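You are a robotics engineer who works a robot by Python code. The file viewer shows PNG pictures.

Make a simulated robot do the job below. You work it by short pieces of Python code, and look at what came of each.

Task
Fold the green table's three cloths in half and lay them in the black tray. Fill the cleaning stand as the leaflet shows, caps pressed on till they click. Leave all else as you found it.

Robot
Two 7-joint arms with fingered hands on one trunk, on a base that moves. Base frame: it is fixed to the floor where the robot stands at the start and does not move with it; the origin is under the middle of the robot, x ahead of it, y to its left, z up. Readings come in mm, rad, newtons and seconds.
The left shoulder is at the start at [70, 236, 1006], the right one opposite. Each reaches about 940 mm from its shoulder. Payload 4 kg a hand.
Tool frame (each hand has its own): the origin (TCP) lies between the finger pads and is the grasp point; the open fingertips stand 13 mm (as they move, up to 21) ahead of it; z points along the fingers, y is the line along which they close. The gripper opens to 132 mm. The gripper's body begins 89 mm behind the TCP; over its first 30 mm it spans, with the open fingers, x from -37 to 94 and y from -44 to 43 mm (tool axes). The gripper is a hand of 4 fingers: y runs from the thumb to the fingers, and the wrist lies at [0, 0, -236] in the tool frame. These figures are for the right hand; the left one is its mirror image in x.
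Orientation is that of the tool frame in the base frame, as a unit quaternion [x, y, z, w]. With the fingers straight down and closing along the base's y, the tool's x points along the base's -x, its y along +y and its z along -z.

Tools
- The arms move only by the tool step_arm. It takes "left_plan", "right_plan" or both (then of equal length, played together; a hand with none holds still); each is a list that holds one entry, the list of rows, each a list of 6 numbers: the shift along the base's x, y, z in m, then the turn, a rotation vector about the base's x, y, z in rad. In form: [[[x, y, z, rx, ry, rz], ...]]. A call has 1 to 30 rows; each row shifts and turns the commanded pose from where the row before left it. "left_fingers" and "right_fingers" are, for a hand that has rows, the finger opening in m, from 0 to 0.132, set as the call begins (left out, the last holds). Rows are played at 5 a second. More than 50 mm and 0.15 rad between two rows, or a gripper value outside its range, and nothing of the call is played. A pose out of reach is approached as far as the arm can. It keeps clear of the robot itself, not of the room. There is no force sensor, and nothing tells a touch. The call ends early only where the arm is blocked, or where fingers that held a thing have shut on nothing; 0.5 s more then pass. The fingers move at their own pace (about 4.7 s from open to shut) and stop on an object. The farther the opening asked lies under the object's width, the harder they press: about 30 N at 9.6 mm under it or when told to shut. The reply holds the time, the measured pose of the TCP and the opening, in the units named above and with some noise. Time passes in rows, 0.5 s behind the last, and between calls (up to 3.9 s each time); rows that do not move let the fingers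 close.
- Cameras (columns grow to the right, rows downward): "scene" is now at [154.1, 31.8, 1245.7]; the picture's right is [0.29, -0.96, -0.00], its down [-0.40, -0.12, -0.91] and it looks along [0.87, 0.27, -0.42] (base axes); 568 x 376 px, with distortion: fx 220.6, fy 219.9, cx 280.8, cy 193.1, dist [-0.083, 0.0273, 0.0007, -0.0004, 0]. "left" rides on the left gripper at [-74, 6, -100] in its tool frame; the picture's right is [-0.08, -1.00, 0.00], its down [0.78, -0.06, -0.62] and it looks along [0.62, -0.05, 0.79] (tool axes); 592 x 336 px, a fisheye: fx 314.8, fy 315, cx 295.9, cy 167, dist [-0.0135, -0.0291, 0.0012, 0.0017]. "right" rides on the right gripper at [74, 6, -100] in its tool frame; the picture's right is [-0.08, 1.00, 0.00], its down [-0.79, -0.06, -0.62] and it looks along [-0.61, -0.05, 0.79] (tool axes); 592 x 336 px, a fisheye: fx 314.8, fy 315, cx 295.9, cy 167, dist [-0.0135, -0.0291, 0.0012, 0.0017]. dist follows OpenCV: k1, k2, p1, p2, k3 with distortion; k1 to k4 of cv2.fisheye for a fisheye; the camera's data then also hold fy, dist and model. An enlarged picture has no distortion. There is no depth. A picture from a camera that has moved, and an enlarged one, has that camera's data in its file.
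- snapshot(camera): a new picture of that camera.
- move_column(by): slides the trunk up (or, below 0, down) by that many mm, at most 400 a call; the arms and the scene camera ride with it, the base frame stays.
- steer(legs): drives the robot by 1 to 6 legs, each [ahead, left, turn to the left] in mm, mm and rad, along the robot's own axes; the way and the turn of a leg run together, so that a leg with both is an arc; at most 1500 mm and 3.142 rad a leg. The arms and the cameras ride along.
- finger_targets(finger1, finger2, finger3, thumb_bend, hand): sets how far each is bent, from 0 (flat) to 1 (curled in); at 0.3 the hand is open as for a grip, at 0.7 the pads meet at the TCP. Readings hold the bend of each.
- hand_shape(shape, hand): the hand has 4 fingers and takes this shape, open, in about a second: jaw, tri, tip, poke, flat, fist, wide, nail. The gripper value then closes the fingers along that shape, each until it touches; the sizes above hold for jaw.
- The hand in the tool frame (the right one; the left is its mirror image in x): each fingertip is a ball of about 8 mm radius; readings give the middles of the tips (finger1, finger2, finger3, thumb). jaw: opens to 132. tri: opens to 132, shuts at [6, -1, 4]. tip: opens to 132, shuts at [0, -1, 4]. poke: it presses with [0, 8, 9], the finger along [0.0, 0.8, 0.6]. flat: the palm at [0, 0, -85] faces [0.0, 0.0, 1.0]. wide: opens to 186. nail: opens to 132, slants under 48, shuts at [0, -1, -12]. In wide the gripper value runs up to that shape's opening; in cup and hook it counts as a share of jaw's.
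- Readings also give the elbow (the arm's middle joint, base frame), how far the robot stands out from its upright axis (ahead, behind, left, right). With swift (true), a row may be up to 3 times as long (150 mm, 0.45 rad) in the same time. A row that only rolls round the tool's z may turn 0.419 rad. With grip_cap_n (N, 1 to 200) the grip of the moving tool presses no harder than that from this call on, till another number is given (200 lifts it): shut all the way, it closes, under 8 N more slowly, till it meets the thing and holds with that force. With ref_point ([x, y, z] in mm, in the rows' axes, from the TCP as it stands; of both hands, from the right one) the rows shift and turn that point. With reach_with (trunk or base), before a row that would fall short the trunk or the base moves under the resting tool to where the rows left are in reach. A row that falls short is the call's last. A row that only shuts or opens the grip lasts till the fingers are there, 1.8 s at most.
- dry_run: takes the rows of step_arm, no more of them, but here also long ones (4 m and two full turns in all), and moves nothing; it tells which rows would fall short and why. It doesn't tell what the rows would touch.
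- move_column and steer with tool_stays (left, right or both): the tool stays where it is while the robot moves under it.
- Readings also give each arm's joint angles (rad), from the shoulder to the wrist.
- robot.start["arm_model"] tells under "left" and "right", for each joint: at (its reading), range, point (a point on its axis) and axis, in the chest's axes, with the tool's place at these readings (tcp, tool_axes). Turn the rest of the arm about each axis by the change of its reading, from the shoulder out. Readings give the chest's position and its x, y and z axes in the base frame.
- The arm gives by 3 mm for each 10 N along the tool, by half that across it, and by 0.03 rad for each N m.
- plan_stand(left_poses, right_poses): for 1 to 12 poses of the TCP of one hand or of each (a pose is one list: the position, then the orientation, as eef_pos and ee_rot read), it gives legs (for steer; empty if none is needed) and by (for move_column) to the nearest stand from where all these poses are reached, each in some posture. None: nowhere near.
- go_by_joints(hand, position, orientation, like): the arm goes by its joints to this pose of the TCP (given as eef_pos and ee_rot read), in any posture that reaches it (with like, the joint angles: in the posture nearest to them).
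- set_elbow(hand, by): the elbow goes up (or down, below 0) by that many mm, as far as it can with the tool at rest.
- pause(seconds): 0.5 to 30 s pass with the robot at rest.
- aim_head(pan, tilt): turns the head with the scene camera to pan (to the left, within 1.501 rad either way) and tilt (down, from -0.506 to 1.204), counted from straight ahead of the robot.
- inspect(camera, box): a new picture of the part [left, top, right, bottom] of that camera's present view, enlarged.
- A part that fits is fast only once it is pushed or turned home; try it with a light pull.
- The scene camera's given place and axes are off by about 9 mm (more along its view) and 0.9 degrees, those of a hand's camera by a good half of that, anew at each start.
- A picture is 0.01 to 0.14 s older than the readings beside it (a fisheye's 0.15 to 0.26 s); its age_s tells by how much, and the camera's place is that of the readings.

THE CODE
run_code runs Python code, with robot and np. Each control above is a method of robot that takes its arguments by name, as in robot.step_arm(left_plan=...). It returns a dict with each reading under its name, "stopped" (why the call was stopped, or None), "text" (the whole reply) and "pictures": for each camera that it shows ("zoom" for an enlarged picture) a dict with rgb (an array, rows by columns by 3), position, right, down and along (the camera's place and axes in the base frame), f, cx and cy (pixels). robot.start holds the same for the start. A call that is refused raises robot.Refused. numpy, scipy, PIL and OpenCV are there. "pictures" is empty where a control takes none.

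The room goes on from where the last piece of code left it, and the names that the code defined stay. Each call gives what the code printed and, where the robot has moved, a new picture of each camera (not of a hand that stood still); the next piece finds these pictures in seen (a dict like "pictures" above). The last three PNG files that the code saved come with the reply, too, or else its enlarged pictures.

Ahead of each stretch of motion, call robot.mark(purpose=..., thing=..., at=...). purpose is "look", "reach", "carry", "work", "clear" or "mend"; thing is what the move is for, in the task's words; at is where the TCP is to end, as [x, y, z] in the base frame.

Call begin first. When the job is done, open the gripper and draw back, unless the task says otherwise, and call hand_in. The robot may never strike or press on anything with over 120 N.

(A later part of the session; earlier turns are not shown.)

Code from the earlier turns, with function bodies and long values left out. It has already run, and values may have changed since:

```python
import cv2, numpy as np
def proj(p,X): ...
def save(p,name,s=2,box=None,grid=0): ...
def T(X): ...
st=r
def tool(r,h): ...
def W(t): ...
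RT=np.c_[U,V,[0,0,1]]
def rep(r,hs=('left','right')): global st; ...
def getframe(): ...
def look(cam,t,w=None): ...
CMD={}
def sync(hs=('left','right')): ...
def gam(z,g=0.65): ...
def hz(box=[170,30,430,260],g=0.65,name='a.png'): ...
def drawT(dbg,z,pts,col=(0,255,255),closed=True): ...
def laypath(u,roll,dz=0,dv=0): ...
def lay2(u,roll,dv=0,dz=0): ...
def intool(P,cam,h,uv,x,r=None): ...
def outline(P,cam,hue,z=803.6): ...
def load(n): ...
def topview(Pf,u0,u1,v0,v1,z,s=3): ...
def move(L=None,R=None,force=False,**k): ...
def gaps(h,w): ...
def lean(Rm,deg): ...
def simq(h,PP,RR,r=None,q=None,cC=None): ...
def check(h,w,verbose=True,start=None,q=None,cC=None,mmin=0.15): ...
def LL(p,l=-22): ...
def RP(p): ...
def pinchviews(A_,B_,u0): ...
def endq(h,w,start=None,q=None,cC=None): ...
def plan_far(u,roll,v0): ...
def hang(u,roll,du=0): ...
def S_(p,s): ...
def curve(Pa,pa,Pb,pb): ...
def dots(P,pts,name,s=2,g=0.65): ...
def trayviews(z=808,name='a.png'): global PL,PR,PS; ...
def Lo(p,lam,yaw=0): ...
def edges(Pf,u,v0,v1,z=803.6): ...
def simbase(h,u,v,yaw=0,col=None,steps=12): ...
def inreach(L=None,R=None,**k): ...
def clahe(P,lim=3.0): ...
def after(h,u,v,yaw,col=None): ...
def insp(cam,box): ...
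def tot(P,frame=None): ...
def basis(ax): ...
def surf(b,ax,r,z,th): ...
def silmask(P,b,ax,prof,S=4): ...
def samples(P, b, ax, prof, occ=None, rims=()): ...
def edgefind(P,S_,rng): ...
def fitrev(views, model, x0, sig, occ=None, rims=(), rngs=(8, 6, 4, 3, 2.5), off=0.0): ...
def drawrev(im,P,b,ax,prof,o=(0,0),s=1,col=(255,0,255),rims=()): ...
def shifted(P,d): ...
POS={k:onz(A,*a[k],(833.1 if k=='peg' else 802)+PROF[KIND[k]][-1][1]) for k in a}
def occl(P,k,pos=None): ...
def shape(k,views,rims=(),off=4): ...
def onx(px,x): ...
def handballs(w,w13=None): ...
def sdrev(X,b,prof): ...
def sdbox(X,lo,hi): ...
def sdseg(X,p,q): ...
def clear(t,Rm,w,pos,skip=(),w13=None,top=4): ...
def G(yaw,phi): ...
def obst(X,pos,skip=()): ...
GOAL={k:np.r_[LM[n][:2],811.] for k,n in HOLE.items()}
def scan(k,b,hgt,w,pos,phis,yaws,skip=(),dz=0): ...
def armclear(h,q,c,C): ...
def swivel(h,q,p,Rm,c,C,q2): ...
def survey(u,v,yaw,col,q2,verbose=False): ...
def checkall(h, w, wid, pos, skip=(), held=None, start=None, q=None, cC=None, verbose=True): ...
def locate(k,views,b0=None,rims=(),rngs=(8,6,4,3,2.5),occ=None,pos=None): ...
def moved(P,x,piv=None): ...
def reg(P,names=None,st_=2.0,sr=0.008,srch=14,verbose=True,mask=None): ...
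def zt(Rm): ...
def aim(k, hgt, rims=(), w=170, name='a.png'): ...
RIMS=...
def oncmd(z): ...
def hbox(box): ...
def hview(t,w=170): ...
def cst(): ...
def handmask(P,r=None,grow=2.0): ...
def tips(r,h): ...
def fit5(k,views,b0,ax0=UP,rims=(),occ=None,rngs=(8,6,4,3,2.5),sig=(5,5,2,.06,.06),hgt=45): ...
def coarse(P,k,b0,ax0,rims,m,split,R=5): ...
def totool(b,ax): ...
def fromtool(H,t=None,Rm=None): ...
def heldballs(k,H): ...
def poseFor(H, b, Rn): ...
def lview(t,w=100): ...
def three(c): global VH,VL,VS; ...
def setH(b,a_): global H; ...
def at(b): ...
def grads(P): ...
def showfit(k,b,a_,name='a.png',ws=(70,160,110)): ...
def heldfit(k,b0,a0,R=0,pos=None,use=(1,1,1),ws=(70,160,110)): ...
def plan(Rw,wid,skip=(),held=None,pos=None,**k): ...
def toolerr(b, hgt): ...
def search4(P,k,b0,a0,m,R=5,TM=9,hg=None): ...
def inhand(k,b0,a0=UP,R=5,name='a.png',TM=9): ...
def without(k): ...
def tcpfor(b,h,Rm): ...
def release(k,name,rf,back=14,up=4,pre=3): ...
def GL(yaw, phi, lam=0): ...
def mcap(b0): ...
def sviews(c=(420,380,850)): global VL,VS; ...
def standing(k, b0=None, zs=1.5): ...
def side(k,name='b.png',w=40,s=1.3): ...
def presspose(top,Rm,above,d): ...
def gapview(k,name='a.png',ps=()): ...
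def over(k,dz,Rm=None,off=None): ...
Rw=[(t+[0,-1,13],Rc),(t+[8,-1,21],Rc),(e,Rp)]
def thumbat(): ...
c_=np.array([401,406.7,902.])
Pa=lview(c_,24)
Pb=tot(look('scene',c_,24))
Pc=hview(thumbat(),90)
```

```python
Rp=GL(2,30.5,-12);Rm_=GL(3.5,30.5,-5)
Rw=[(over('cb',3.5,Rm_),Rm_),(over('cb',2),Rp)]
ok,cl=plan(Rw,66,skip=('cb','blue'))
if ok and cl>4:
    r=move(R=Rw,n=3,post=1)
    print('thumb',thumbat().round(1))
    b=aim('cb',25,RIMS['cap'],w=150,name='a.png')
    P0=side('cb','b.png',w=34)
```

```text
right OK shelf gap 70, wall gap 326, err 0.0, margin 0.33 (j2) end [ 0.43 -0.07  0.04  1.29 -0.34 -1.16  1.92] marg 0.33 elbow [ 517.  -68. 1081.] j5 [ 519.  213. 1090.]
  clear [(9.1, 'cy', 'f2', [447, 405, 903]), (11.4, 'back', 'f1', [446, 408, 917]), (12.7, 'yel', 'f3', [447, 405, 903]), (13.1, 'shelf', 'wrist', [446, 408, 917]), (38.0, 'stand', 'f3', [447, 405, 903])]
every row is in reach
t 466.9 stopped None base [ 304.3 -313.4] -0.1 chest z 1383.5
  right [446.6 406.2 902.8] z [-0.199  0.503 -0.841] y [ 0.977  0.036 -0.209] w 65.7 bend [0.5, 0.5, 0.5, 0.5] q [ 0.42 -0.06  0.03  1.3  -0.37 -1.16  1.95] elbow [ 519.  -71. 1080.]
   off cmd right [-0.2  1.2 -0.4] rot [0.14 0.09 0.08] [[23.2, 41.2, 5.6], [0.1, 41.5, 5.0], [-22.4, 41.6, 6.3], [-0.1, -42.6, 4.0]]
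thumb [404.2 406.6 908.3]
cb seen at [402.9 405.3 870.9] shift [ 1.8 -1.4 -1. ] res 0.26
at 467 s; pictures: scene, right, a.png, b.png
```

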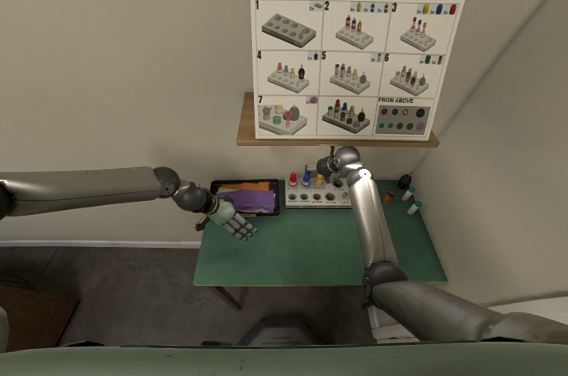

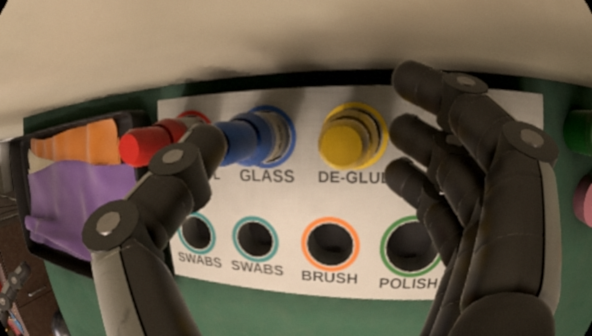

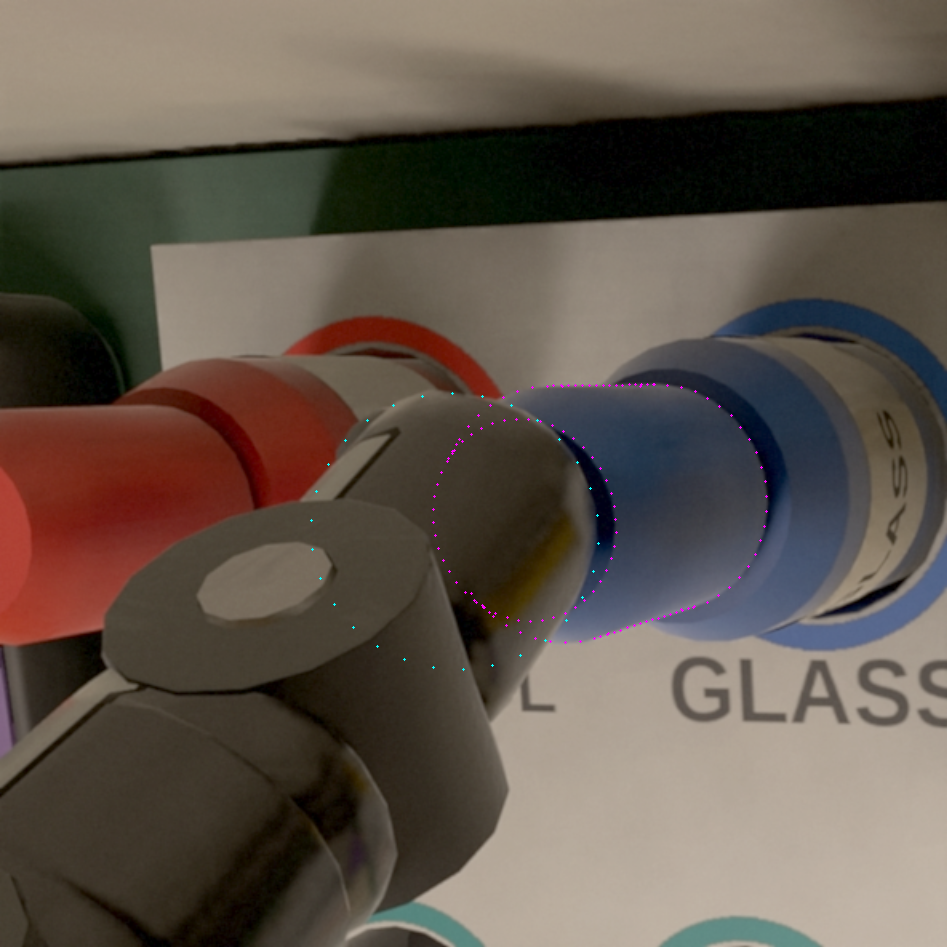

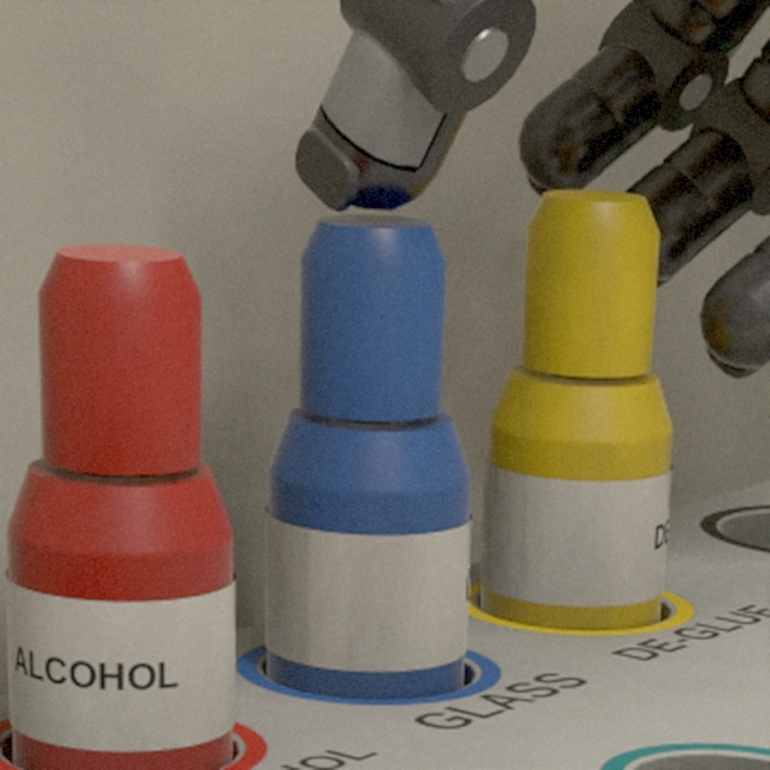

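```python
def gapview(k,w=24):
    P=lview(GOAL[k]+[0,0,2],w);u,v=proj(P,GOAL[k]+[0,0,1])[0].astype(int);im=gam(P,.6)[max(0,v-60):v+60,max(0,u-100):u+100][::-1,::-1];return cv2.resize(im,(800,480),interpolation=cv2.INTER_CUBIC)
g0=gapview('cb')
robot.mark(purpose='work',thing='blue cap',at=list(W(over('cb',-5))))
r=move(R=[(over('cb',-5)+[-0.3,0,0],Rp)],n=3,post=1)
print('thumb',thumbat().round(1))
P1=side('cb','b.png',w=34);g1=gapview('cb');save(np.vstack([g0,g1]),'a.png',1)
```

```text
t 468.1 stopped None base [ 304.3 -313.4] -0.1 chest z 1383.6
  right [446.1 406.9 900. ] z [-0.206  0.509 -0.836] y [ 0.976  0.039 -0.216] w 67.2 bend [0.5, 0.5, 0.5, 0.49] q [ 0.42 -0.06  0.04  1.29 -0.37 -1.14  1.94] elbow [ 519.  -70. 1081.]
   off cmd right [-0.4  1.9  3.8] rot [0.55 0.52 0.14] [[23.2, 41.2, 5.6], [0.1, 41.5, 5.0], [-22.4, 41.6, 6.3], [-0.1, -44.2, 2.7]]
thumb [402.4 406.5 907.3]
at 468 s; pictures: scene, b.png, a.png
```

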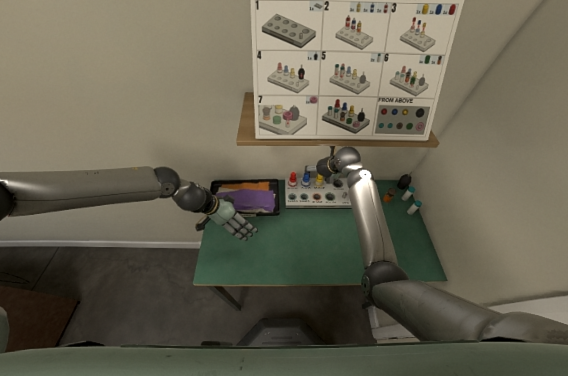

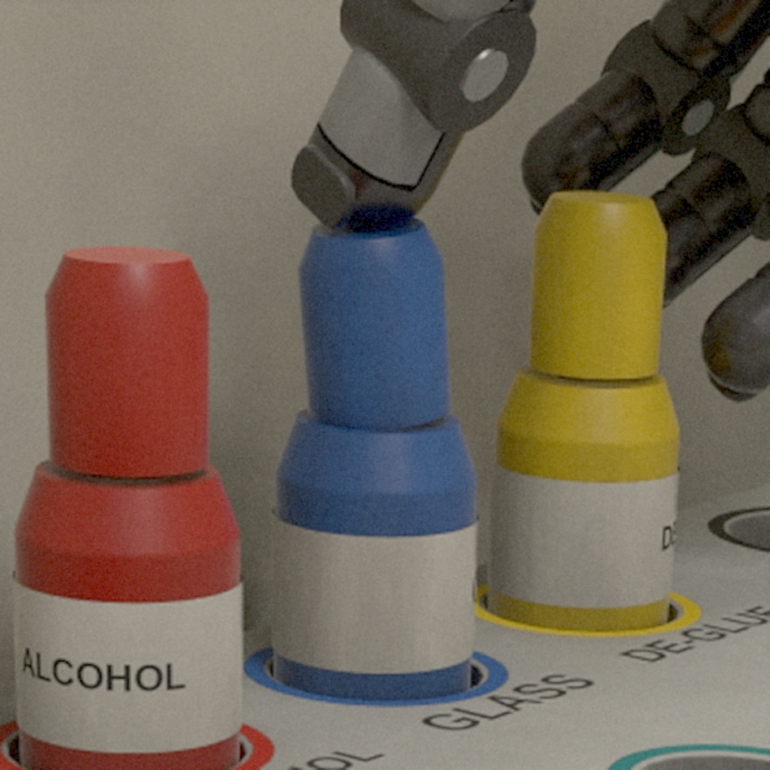

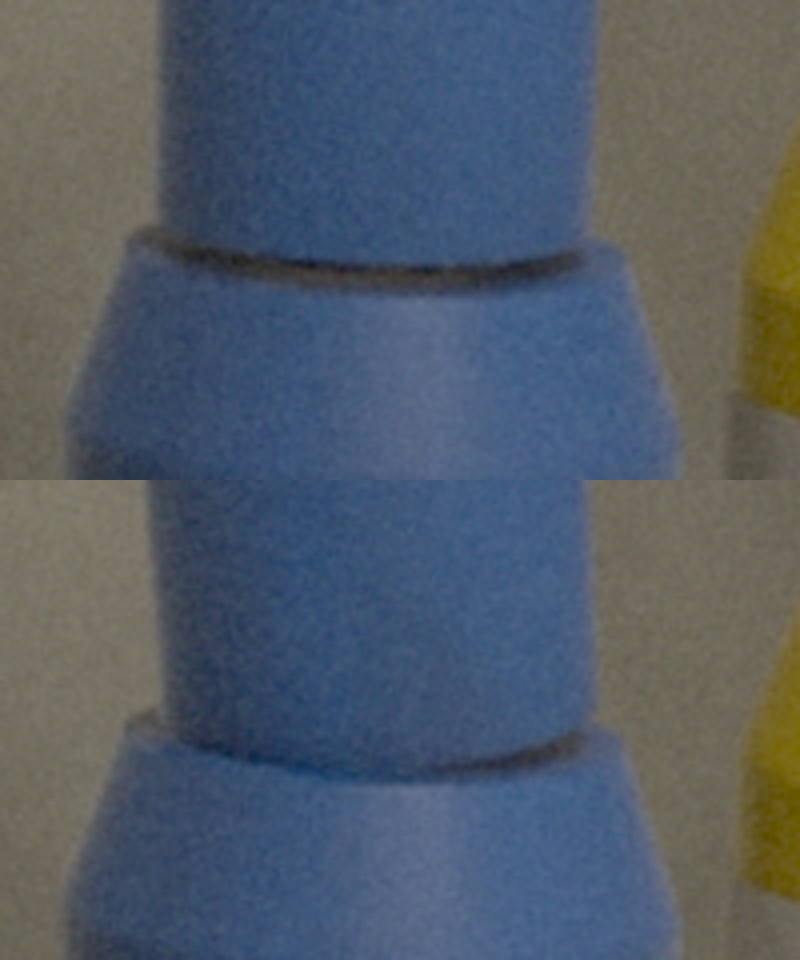

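```python
three(GOAL['cb']+[0,0,0]);b,a_=heldfit('cb',POS['cb']+[0,0,-.5],np.array([-.05,0,.9987]),R=0,ws=(70,110,90))
```

```text
reg [-1.  -1.4  0.9] [ 0.02 -0.04  0.04] pts {'alc': 39, 'gla': 40, 'deg': 26, 'blo': 26, 'sw1': 60, 'sw2': 60, 'bru': 60, 'pol': 60} res 0.25
reg [ 0.2 -0.5 -0. ] [ 0.01 -0.02 -0.05] pts {'alc': 37, 'gla': 37, 'deg': 18, 'blo': 27, 'sw1': 60, 'sw2': 60, 'bru': 57, 'pol': 37} res 0.31
reg [-2.2  3.   3.9] [-0.1   0.4   0.57] pts {'alc': 0, 'gla': 23, 'deg': 17, 'blo': 0, 'sw1': 36, 'sw2': 60, 'bru': 60, 'pol': 32} res 0.31
cb base [401.3 407.  872.1] tilt [-7.6 -0.1] off goal [0.3 0.2 1.4] [33, 88, 81]
at 468 s; pictures: a.png
```

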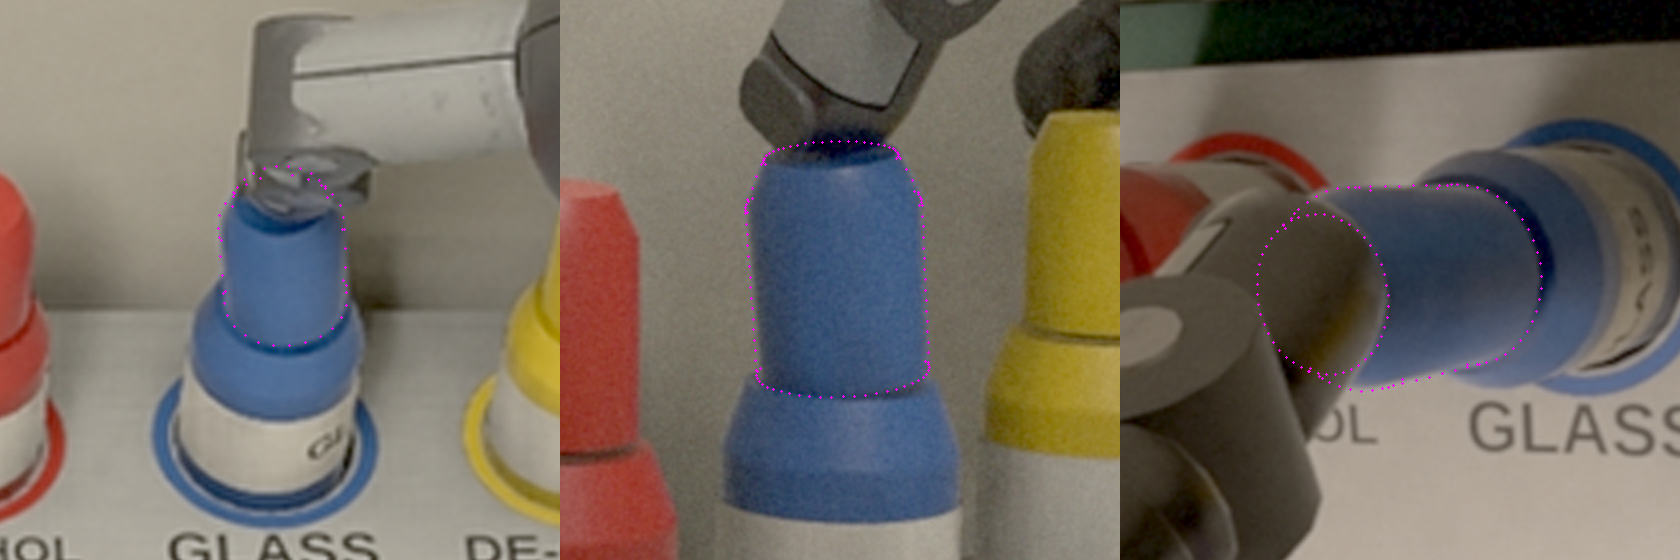

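```python
t=T(CMD['right'][0])
r=move(R=[(t+[2.2,0,-1.0],None),(t+[3.0,0,-3.0],None)],n=3,post=1)
print('thumb',thumbat().round(1))
g2=gapview('cb');save(np.vstack([g0,g2]),'b.png',1)
three(GOAL['cb']+[0,0,0]);b,a_=heldfit('cb',POS['cb']+[0,0,-.5],np.array([0,0,1.]),R=1,ws=(70,110,90))
```

```text
t 469.3 stopped None base [ 304.3 -313.4] -0.1 chest z 1383.5
  right [448.1 407.1 900. ] z [-0.209  0.51  -0.834] y [ 0.975  0.038 -0.221] w 67.4 bend [0.5, 0.5, 0.5, 0.49] q [ 0.42 -0.06  0.05  1.28 -0.38 -1.14  1.94] elbow [ 519.  -70. 1080.]
   off cmd right [-1.4  2.1  6.8] rot [0.63 0.79 0.12] [[23.2, 41.2, 5.6], [0.1, 41.5, 5.0], [-22.4, 41.6, 6.3], [-0.4, -43.9, 3.8]]
thumb [404.5 407.  906.3]
reg [-1.1 -1.3  1. ] [ 0.01 -0.05  0.04] pts {'alc': 40, 'gla': 38, 'deg': 27, 'blo': 22, 'sw1': 60, 'sw2': 60, 'bru': 60, 'pol': 60} res 0.26
reg [ 0.1 -0.6 -0.3] [ 0.05 -0.   -0.04] pts {'alc': 37, 'gla': 38, 'deg': 17, 'blo': 25, 'sw1': 60, 'sw2': 60, 'bru': 55, 'pol': 36} res 0.34
reg [-2.6  3.1  5.9] [-0.03  0.75  0.64] pts {'alc': 0, 'gla': 21, 'deg': 16, 'blo': 0, 'sw1': 36, 'sw2': 60, 'bru': 60, 'pol': 33} res 0.29
cb base [401.5 407.  871.3] tilt [-2.8 -0.4] off goal [0.4 0.3 0.6] [31, 77, 82]
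at 469 s; pictures: scene, b.png, a.png
```

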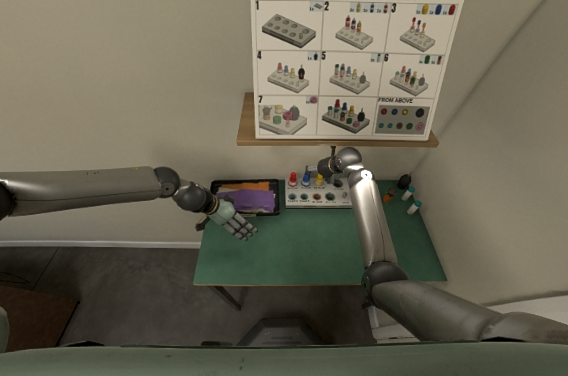

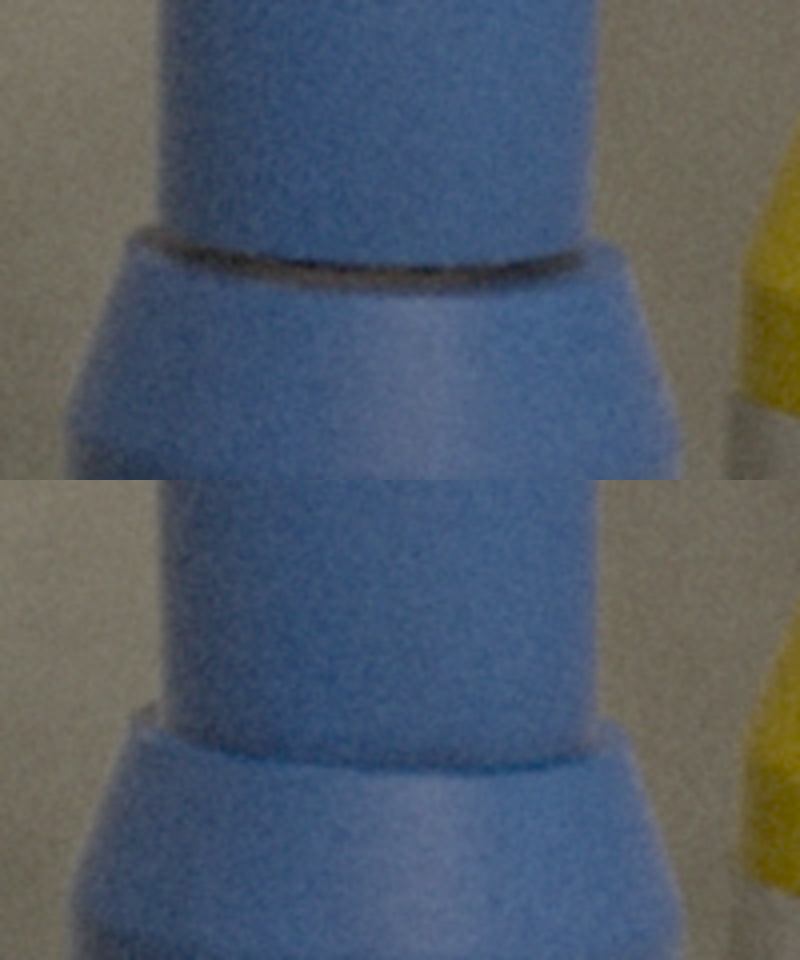

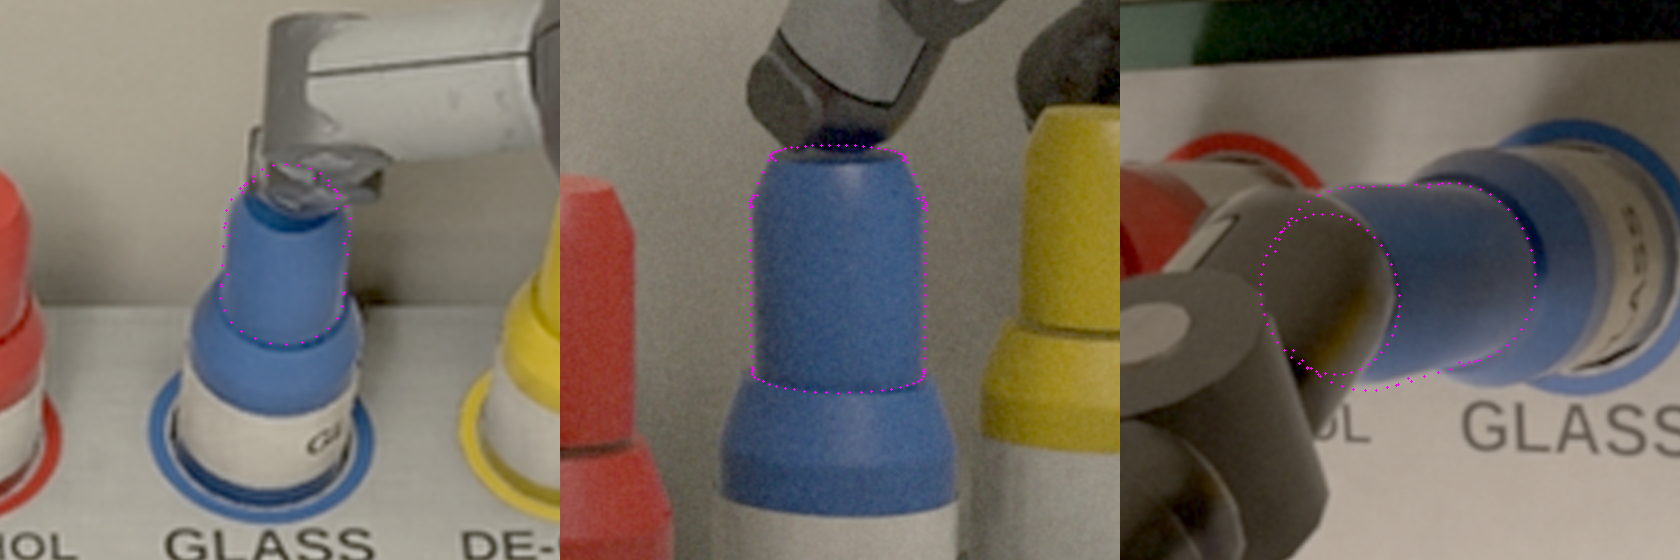

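```python
t=T(CMD['right'][0]);print(t-over('cb',0))
rows=[[*(RT@np.array(d)/1000),0,0,0] for d in ([.7,0,-2],[0,0,0],[-1.6,0,5],[-1.4,0,5],[0,0,4])]
r=robot.step_arm(right_plan=[rows]);CMD['right']=(W(t+[-2.3,0,12]),CMD['right'][1]);rep(r,('right',))
print('thumb',thumbat().round(1))
g3=gapview('cb');save(np.vstack([g0,g3]),'a.png',1);P1=side('cb','b.png',w=34)
```

```text
[ 2.7 -0.  -8. ]
t 470.8 stopped None base [ 304.3 -313.4] -0.1 chest z 1383.5
  right [447.  406.  904.6] z [-0.196  0.503 -0.842] y [ 0.978  0.035 -0.207] w 61.3 bend [0.5, 0.5, 0.5, 0.53] q [ 0.42 -0.06  0.04  1.31 -0.36 -1.17  1.94] elbow [ 518.  -71. 1080.]
thumb [409.6 406.9 910.1]
at 471 s; pictures: scene, right, a.png, b.png
```

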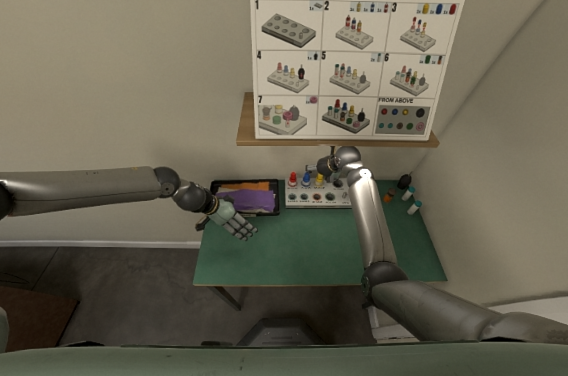

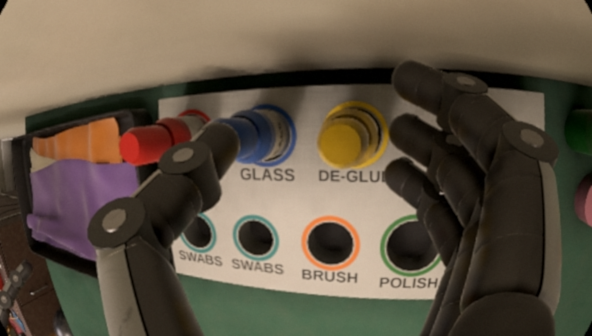

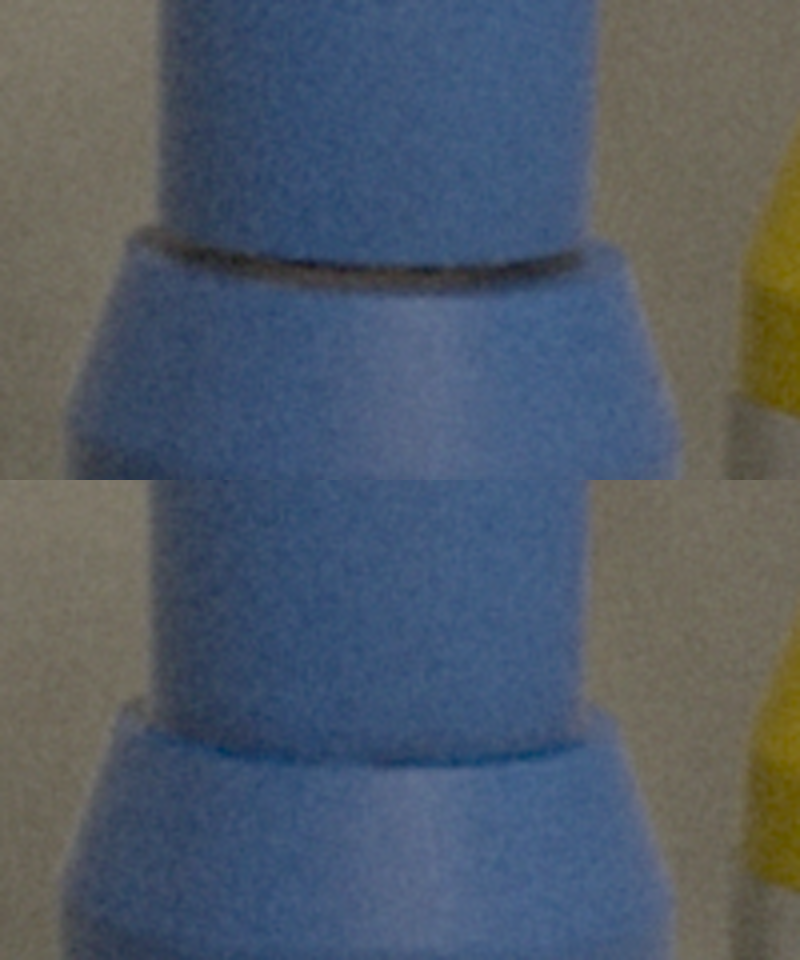

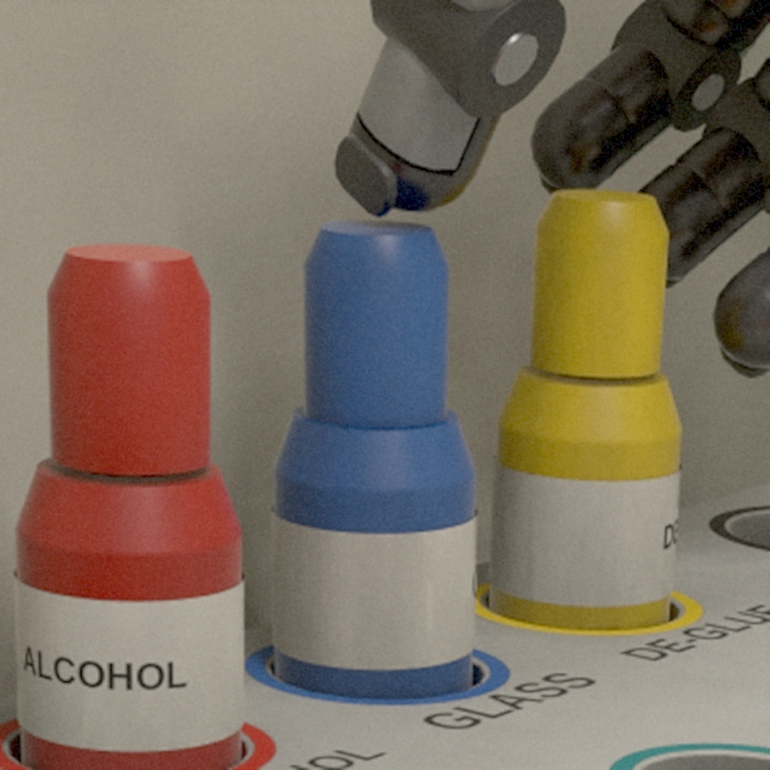

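```python
POS['cb']=GOAL['cb'].copy()
s_=robot.snapshot(camera='right');print({k:v for k,v in s_.items() if 'right' in k and k!='pictures'})
for w_ in (56,61,66):
  for yw in (-14,-10,-6):
    Rq=GL(yw,30.5,-10);THB=np.array([0,-w_/2-9.6,4.])
    print(w_,yw,[(float(a),b_,c) for a,b_,c in clear(over('cr',-3,Rq),Rq,w_,POS,skip=('cr','red'),top=4)])
THB=np.array([0,-42.6,4.])
```

```text
{}
56 -14 [(7.6, 'cb', 'f2'), (14.8, 'blue', 'f2'), (14.8, 'cy', 'f1'), (23.0, 'yel', 'f1')]
56 -10 [(5.3, 'cb', 'f2'), (12.6, 'blue', 'f2'), (14.5, 'cy', 'f1'), (23.0, 'yel', 'f1')]
56 -6 [(3.5, 'cb', 'f2'), (10.9, 'blue', 'f2'), (15.0, 'cy', 'f1'), (23.4, 'back', 'cam')]
61 -14 [(10.3, 'cy', 'f1'), (12.0, 'cb', 'f2'), (18.2, 'blue', 'f2'), (18.6, 'yel', 'f1')]
61 -10 [(9.8, 'cb', 'f2'), (10.1, 'cy', 'f1'), (16.7, 'blue', 'f2'), (18.6, 'yel', 'f1')]
61 -6 [(8.3, 'cb', 'f2'), (10.9, 'cy', 'f1'), (15.2, 'blue', 'f2'), (19.6, 'yel', 'f1')]
66 -14 [(5.7, 'cy', 'f1'), (14.0, 'yel', 'f1'), (16.5, 'cb', 'f2'), (21.0, 'blue', 'f2')]
66 -10 [(5.6, 'cy', 'f1'), (14.1, 'yel', 'f1'), (14.5, 'cb', 'f2'), (19.5, 'blue', 'f2')]
66 -6 [(6.7, 'cy', 'f1'), (13.1, 'cb', 'f2'), (15.5, 'yel', 'f1'), (18.4, 'blue', 'f2')]
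at 471 s; pictures: none, as the robot has not moved
```

```python
t=T(CMD['right'][0]);e=over('cy',2.5)
Rw=[(t+[14,0,3],Rp),(e+[-14,0,4.5],Rp),(e,Rp)]
ok,cl=plan(Rw,66,skip=(),vmax=20)
if ok and cl>0:
    robot.mark(purpose='reach',thing='yellow cap',at=list(W(over('cy',0))))
    r=move(R=Rw,n=4,post=1,rf=66)
    print('thumb',thumbat().round(1))
    b=aim('cy',25,RIMS['cap'],w=150,name='a.png')
    P0=side('cy','b.png',w=34)
```

```text
right OK shelf gap 82, wall gap 304, err 0.1, margin 0.34 (j2) end [ 0.43 -0.04  0.18  1.29 -0.47 -1.18  1.9 ] marg 0.36 elbow [ 531.  -66. 1082.] j5 [ 574.  212. 1089.]
  clear [(1.7, 'cy', 'th', [504, 404, 904]), (4.4, 'cb', 'th', [447, 405, 905]), (8.1, 'yel', 'th', [504, 404, 904]), (9.6, 'blue', 'th', [447, 405, 905]), (14.0, 'back', 'cam', [455, 405, 907])]
every row is in reach
t 472.2 stopped None base [ 304.3 -313.4] -0.1 chest z 1382.8
  right [503.8 404.9 902.8] z [-0.196  0.503 -0.842] y [ 0.978  0.037 -0.206] w 65.1 bend [0.5, 0.5, 0.5, 0.5] q [ 0.43 -0.03  0.18  1.3  -0.5  -1.18  1.92] elbow [ 533.  -69. 1080.]
   off cmd right [-0.2  0.8 -0.9] rot [ 0.14 -0.09  0.12] [[23.2, 41.2, 5.6], [0.1, 41.5, 5.0], [-22.4, 41.6, 6.3], [0.2, -42.2, 3.1]]
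thumb [462.  405.1 909. ]
cy seen at [458.4 405.1 871.6] shift [ 0.2 -0.8 -0.3] res 0.27
at 472 s; pictures: scene, right, a.png, b.png
```

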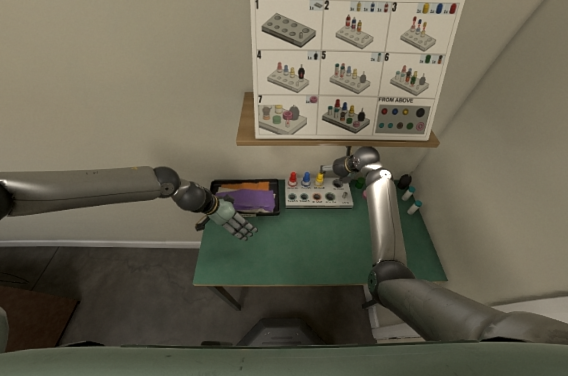

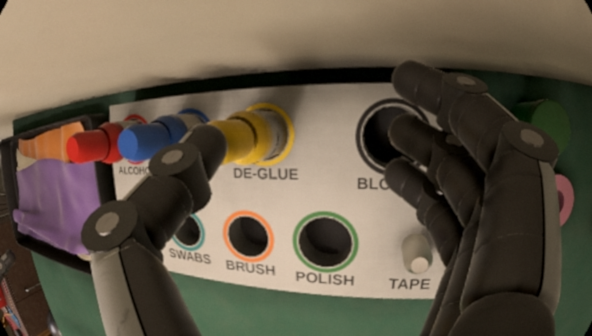

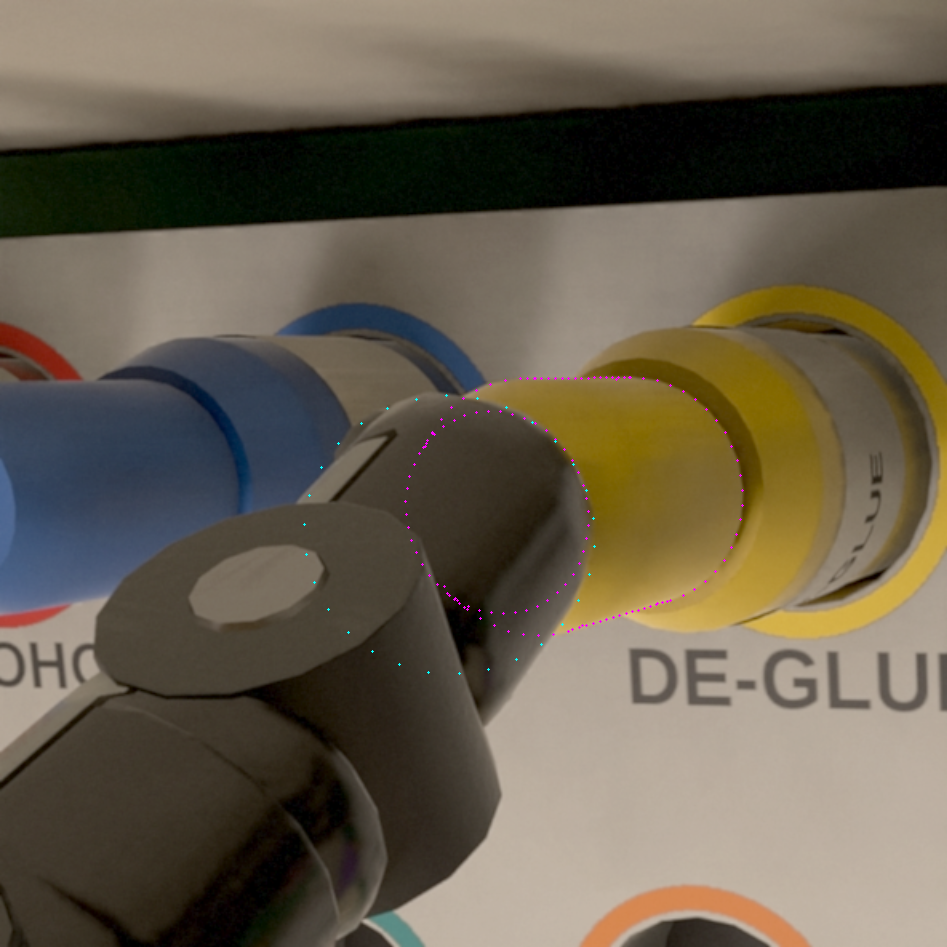

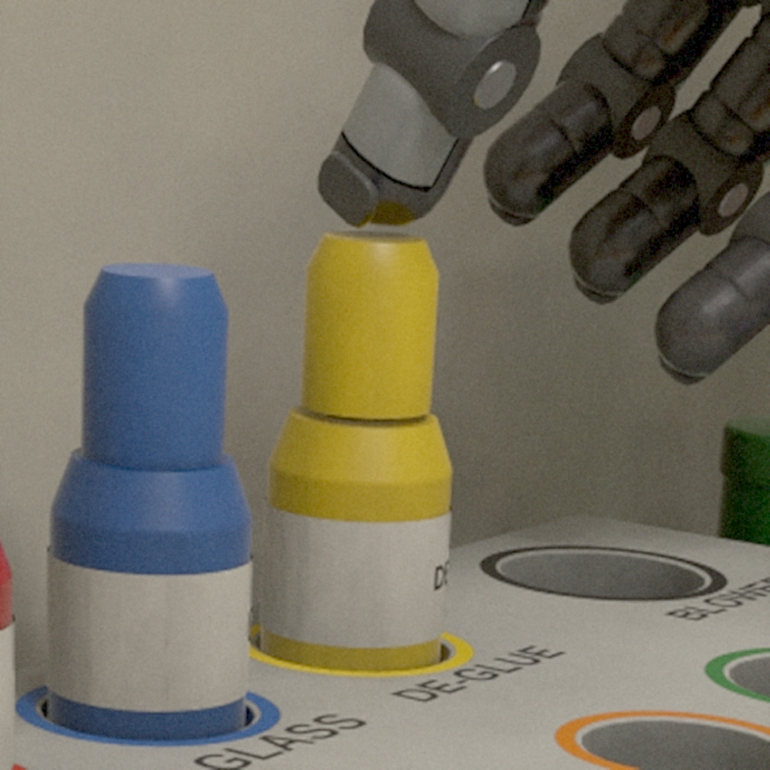

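```python
def steps(ds,**k):
    t=T(CMD['right'][0]);rows=[[*(RT@np.array(d,float)/1000),0,0,0] for d in ds]
    r=robot.step_arm(right_plan=[rows],**k);CMD['right']=(W(t+np.sum(ds,0)),CMD['right'][1]);rep(r,('right',))
    p,Rm=tool(r,'right');print('   off cmd',(T(p)-T(CMD['right'][0])).round(1),r['right_fingertips'],'thumb',thumbat().round(1))
    if r['stopped']: sync(['right'])
    return r
g0=gapview('cy')
robot.mark(purpose='work',thing='yellow cap',at=list(W(over('cy',-8.5))))
r=steps([(-1.6,.4,-2.0),(1.0,0,-3),(1.0,0,-3),(1.0,0,-3),(0,0,0)])
g1=gapview('cy');save(np.vstack([g0,g1]),'a.png',1);P1=side('cy','b.png',w=34)
```

```text
t 473.6 stopped None base [ 304.3 -313.4] -0.1 chest z 1382.8
  right [505.  406.4 898.9] z [-0.212  0.509 -0.834] y [ 0.974  0.039 -0.224] w 68.0 bend [0.5, 0.5, 0.5, 0.49] q [ 0.43 -0.04  0.2   1.28 -0.5  -1.15  1.92] elbow [ 534.  -68. 1081.]
   off cmd [-0.5  1.8  6.2] [[23.2, 41.2, 5.6], [0.1, 41.5, 5.0], [-22.4, 41.6, 6.3], [0.5, -45.0, 2.9]] thumb [460.6 406.5 906.8]
at 474 s; pictures: scene, right, a.png, b.png
```

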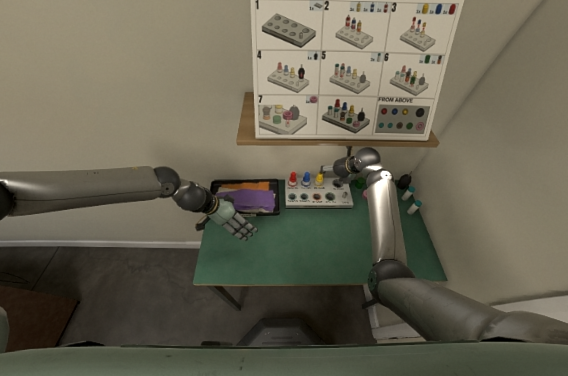

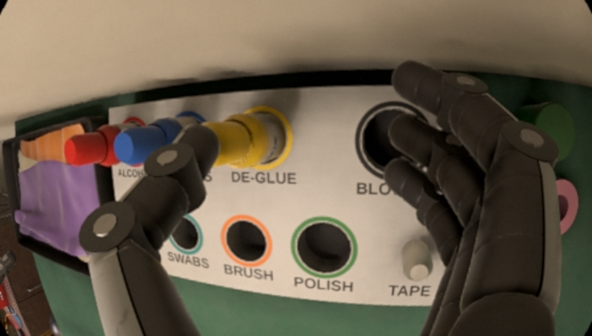

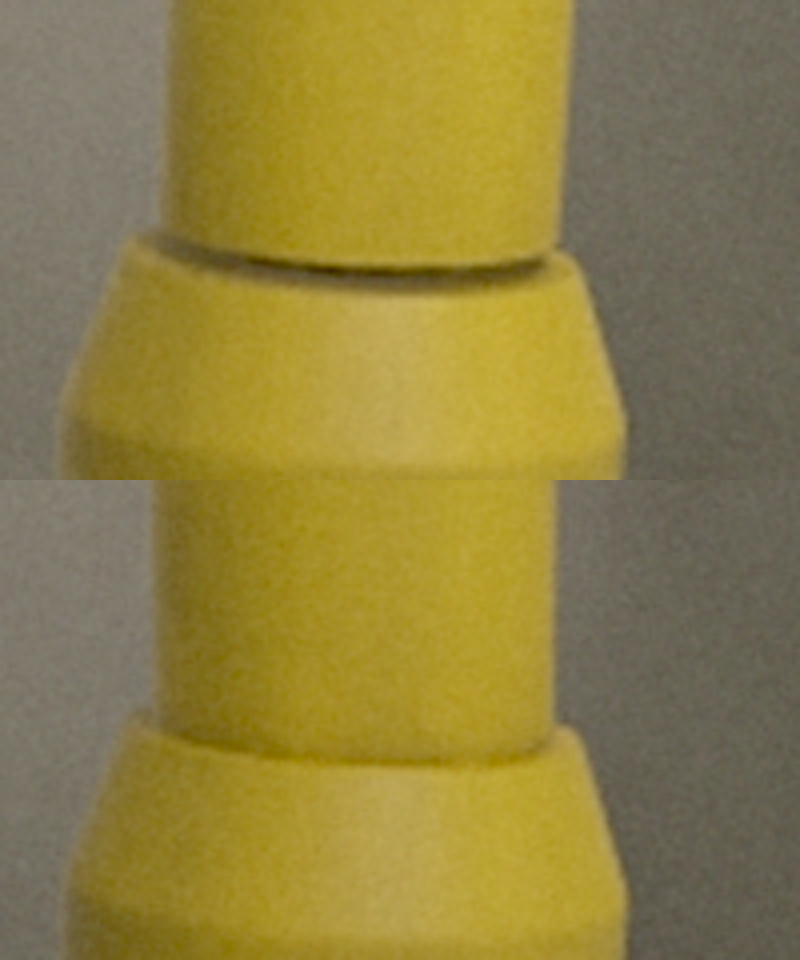

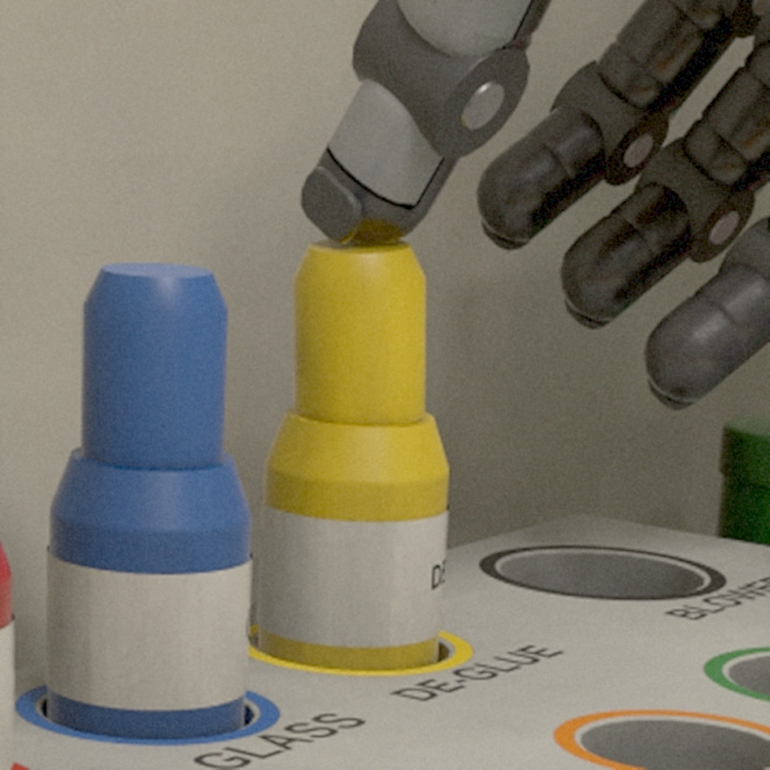

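```python
POS['cy']=GOAL['cy'].copy()
t=T(CMD['right'][0]);tu=t+[-2.3,0,13]
THB=np.array([0,-40.8,4.]);OFF=np.array([4.5,-1.2,0])
Rr=GL(-8,30.5,-11);Ra=GL(-3,31,-6);Rb=GL(-8,31,-5)
Rw=[(over('cy',13,Ra)+[-22,-3,0],Ra),(over('cb',15,Rb)+[-10,-5,0],Rb),(over('cr',13,Rb)+[4,-2,0],Rb),(over('cr',2.5,Rr),Rr)]
sv=CMD['right'];CMD['right']=(W(tu),Rp)
a1=check('right',Rw);cl=checkall('right',Rw,63,POS);CMD['right']=sv
print([w[0].round(1) for w in Rw])
```

```text
right OK shelf gap 67, wall gap 303, err 0.1, margin 0.37 (j2) end [ 0.43 -0.03 -0.3   1.3  -0.07 -1.17  2.14] marg 0.37 elbow [ 520.  -69. 1081.] j5 [ 440.  201. 1093.]
  clear [(1.7, 'cr', 'th', [391, 398, 905]), (4.6, 'cy', 'th', [503, 405, 906]), (8.2, 'red', 'th', [391, 398, 905]), (9.8, 'yel', 'th', [503, 405, 906]), (9.9, 'shelf', 'wrist', [437, 393, 922])]
[array([481.6, 397.5, 918.8]), array([435.8, 392.8, 921.6]), array([395. , 395.7, 919.6]), array([390.7, 397.8, 904.8])]
at 474 s; pictures: none, as the robot has not moved
```

```python
r=steps([(.9,0,-1),(-1.7,0,5),(-1.5,0,5),(0,0,4)])
robot.mark(purpose='reach',thing='red cap',at=list(W(over('cr',0,Rr))))
ok,cl=plan(Rw,63,vmax=26)
if ok and cl>1:
    r=move(R=Rw,vmax=26,post=1,rf=62)
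    print('thumb',thumbat().round(1))
    b=aim('cr',25,RIMS['cap'],w=150,name='a.png')
    P0=side('cb','b.png',w=34)
```

```text
t 475.0 stopped None base [ 304.3 -313.4] -0.1 chest z 1382.8
  right [502.8 405.2 904.9] z [-0.196  0.503 -0.842] y [ 0.978  0.035 -0.207] w 61.9 bend [0.5, 0.5, 0.5, 0.52] q [ 0.43 -0.04  0.18  1.31 -0.49 -1.18  1.92] elbow [ 532.  -68. 1080.]
   off cmd [-0.3  0.6 -0.8] [[23.2, 41.2, 5.6], [0.1, 41.5, 5.0], [-22.4, 41.6, 6.3], [-0.2, -38.4, 4.1]] thumb [464.4 405.7 909.3]
right OK shelf gap 67, wall gap 303, err 0.1, margin 0.37 (j2) end [ 0.43 -0.03 -0.3   1.31 -0.06 -1.17  2.14] marg 0.37 elbow [ 520.  -69. 1080.] j5 [ 440.  201. 1093.]
  clear [(1.7, 'cr', 'th', [391, 398, 905]), (4.6, 'cy', 'th', [503, 405, 906]), (8.2, 'red', 'th', [391, 398, 905]), (9.8, 'yel', 'th', [503, 405, 906]), (9.9, 'shelf', 'wrist', [437, 393, 922])]
every row is in reach
t 476.8 stopped None base [ 304.3 -313.4] -0.1 chest z 1382.6
  right [390.1 398.7 904.7] z [-0.089  0.523 -0.847] y [ 0.973 -0.137 -0.187] w 62.4 bend [0.51, 0.51, 0.51, 0.51] q [ 0.43 -0.02 -0.3   1.32 -0.06 -1.18  2.14] elbow [ 521.  -71. 1079.]
   off cmd right [-0.7  0.9 -0.1] rot [-0.14 -0.22 -0.  ] [[22.5, 38.8, 4.8], [0.0, 38.9, 5.5], [-22.8, 40.4, 5.0], [0.2, -41.5, 4.6]]
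thumb [349.3 407.  908.7]
cr seen at [348.6 405.  871.8] shift [ 2.4 -1.6 -0.1] res 0.27
at 477 s; pictures: scene, right, a.png, b.png
```

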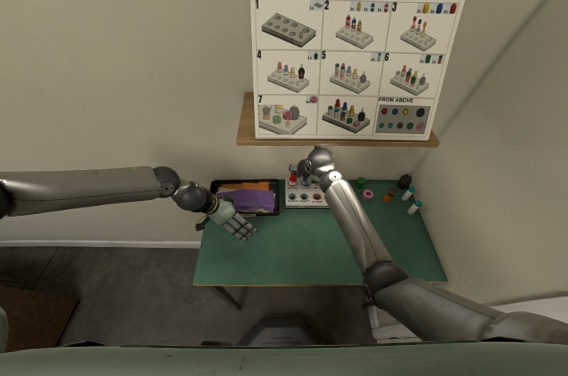

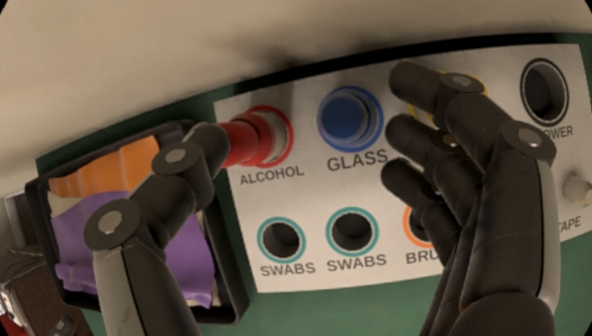

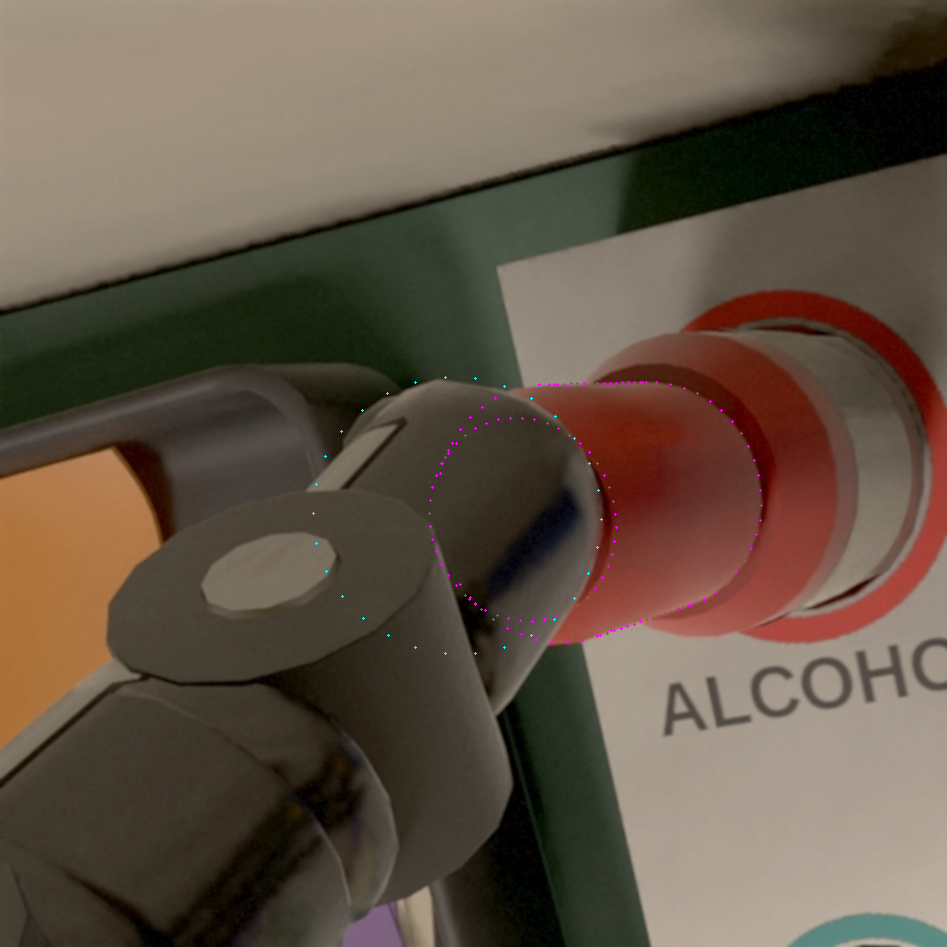

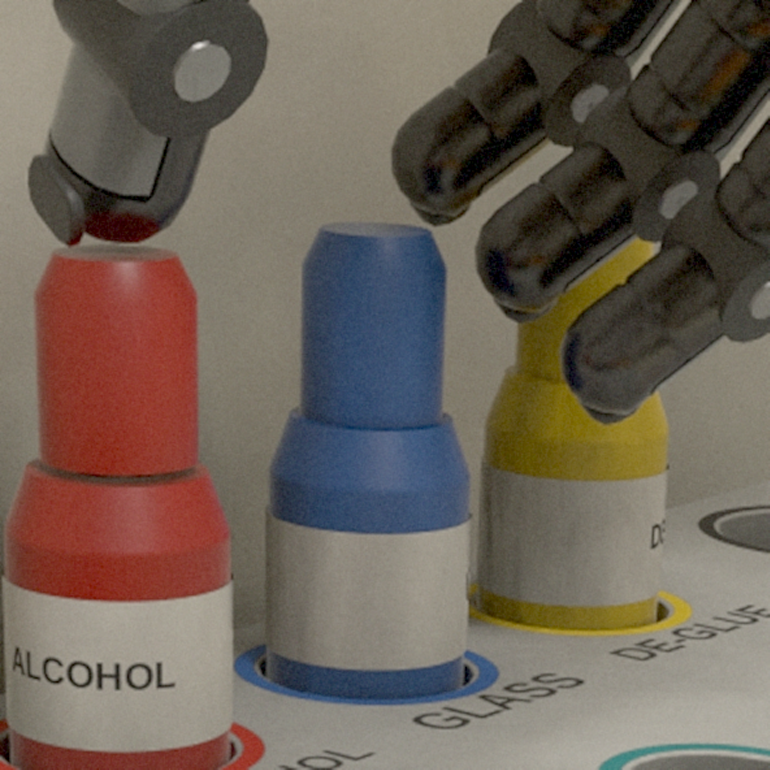

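```python
g0=gapview('cr')
robot.mark(purpose='work',thing='red cap',at=list(W(over('cr',-8.5,Rr))))
r=steps([(0.9,-.7,-2.0),(1.15,-.25,-3.1),(1.15,-.25,-3.1),(1.15,-.25,-3.1),(0,0,0)])
g1=gapview('cr');save(np.vstack([g0,g1]),'a.png',1);P1=side('cr','b.png',w=34)
```

```text
t 478.4 stopped None base [ 304.3 -313.4] -0.1 chest z 1382.4
  right [393.7 399.2 900.6] z [-0.104  0.538 -0.837] y [ 0.968 -0.137 -0.208] w 64.5 bend [0.51, 0.51, 0.51, 0.5] q [ 0.41 -0.03 -0.27  1.32 -0.08 -1.14  2.14] elbow [ 521.  -75. 1077.]
   off cmd [-1.3  2.9  7.1] [[22.5, 38.8, 4.8], [0.0, 38.9, 5.5], [-22.8, 40.4, 5.0], [0.2, -44.0, 3.0]] thumb [350.9 407.  907.3]
at 478 s; pictures: scene, right, a.png, b.png
```

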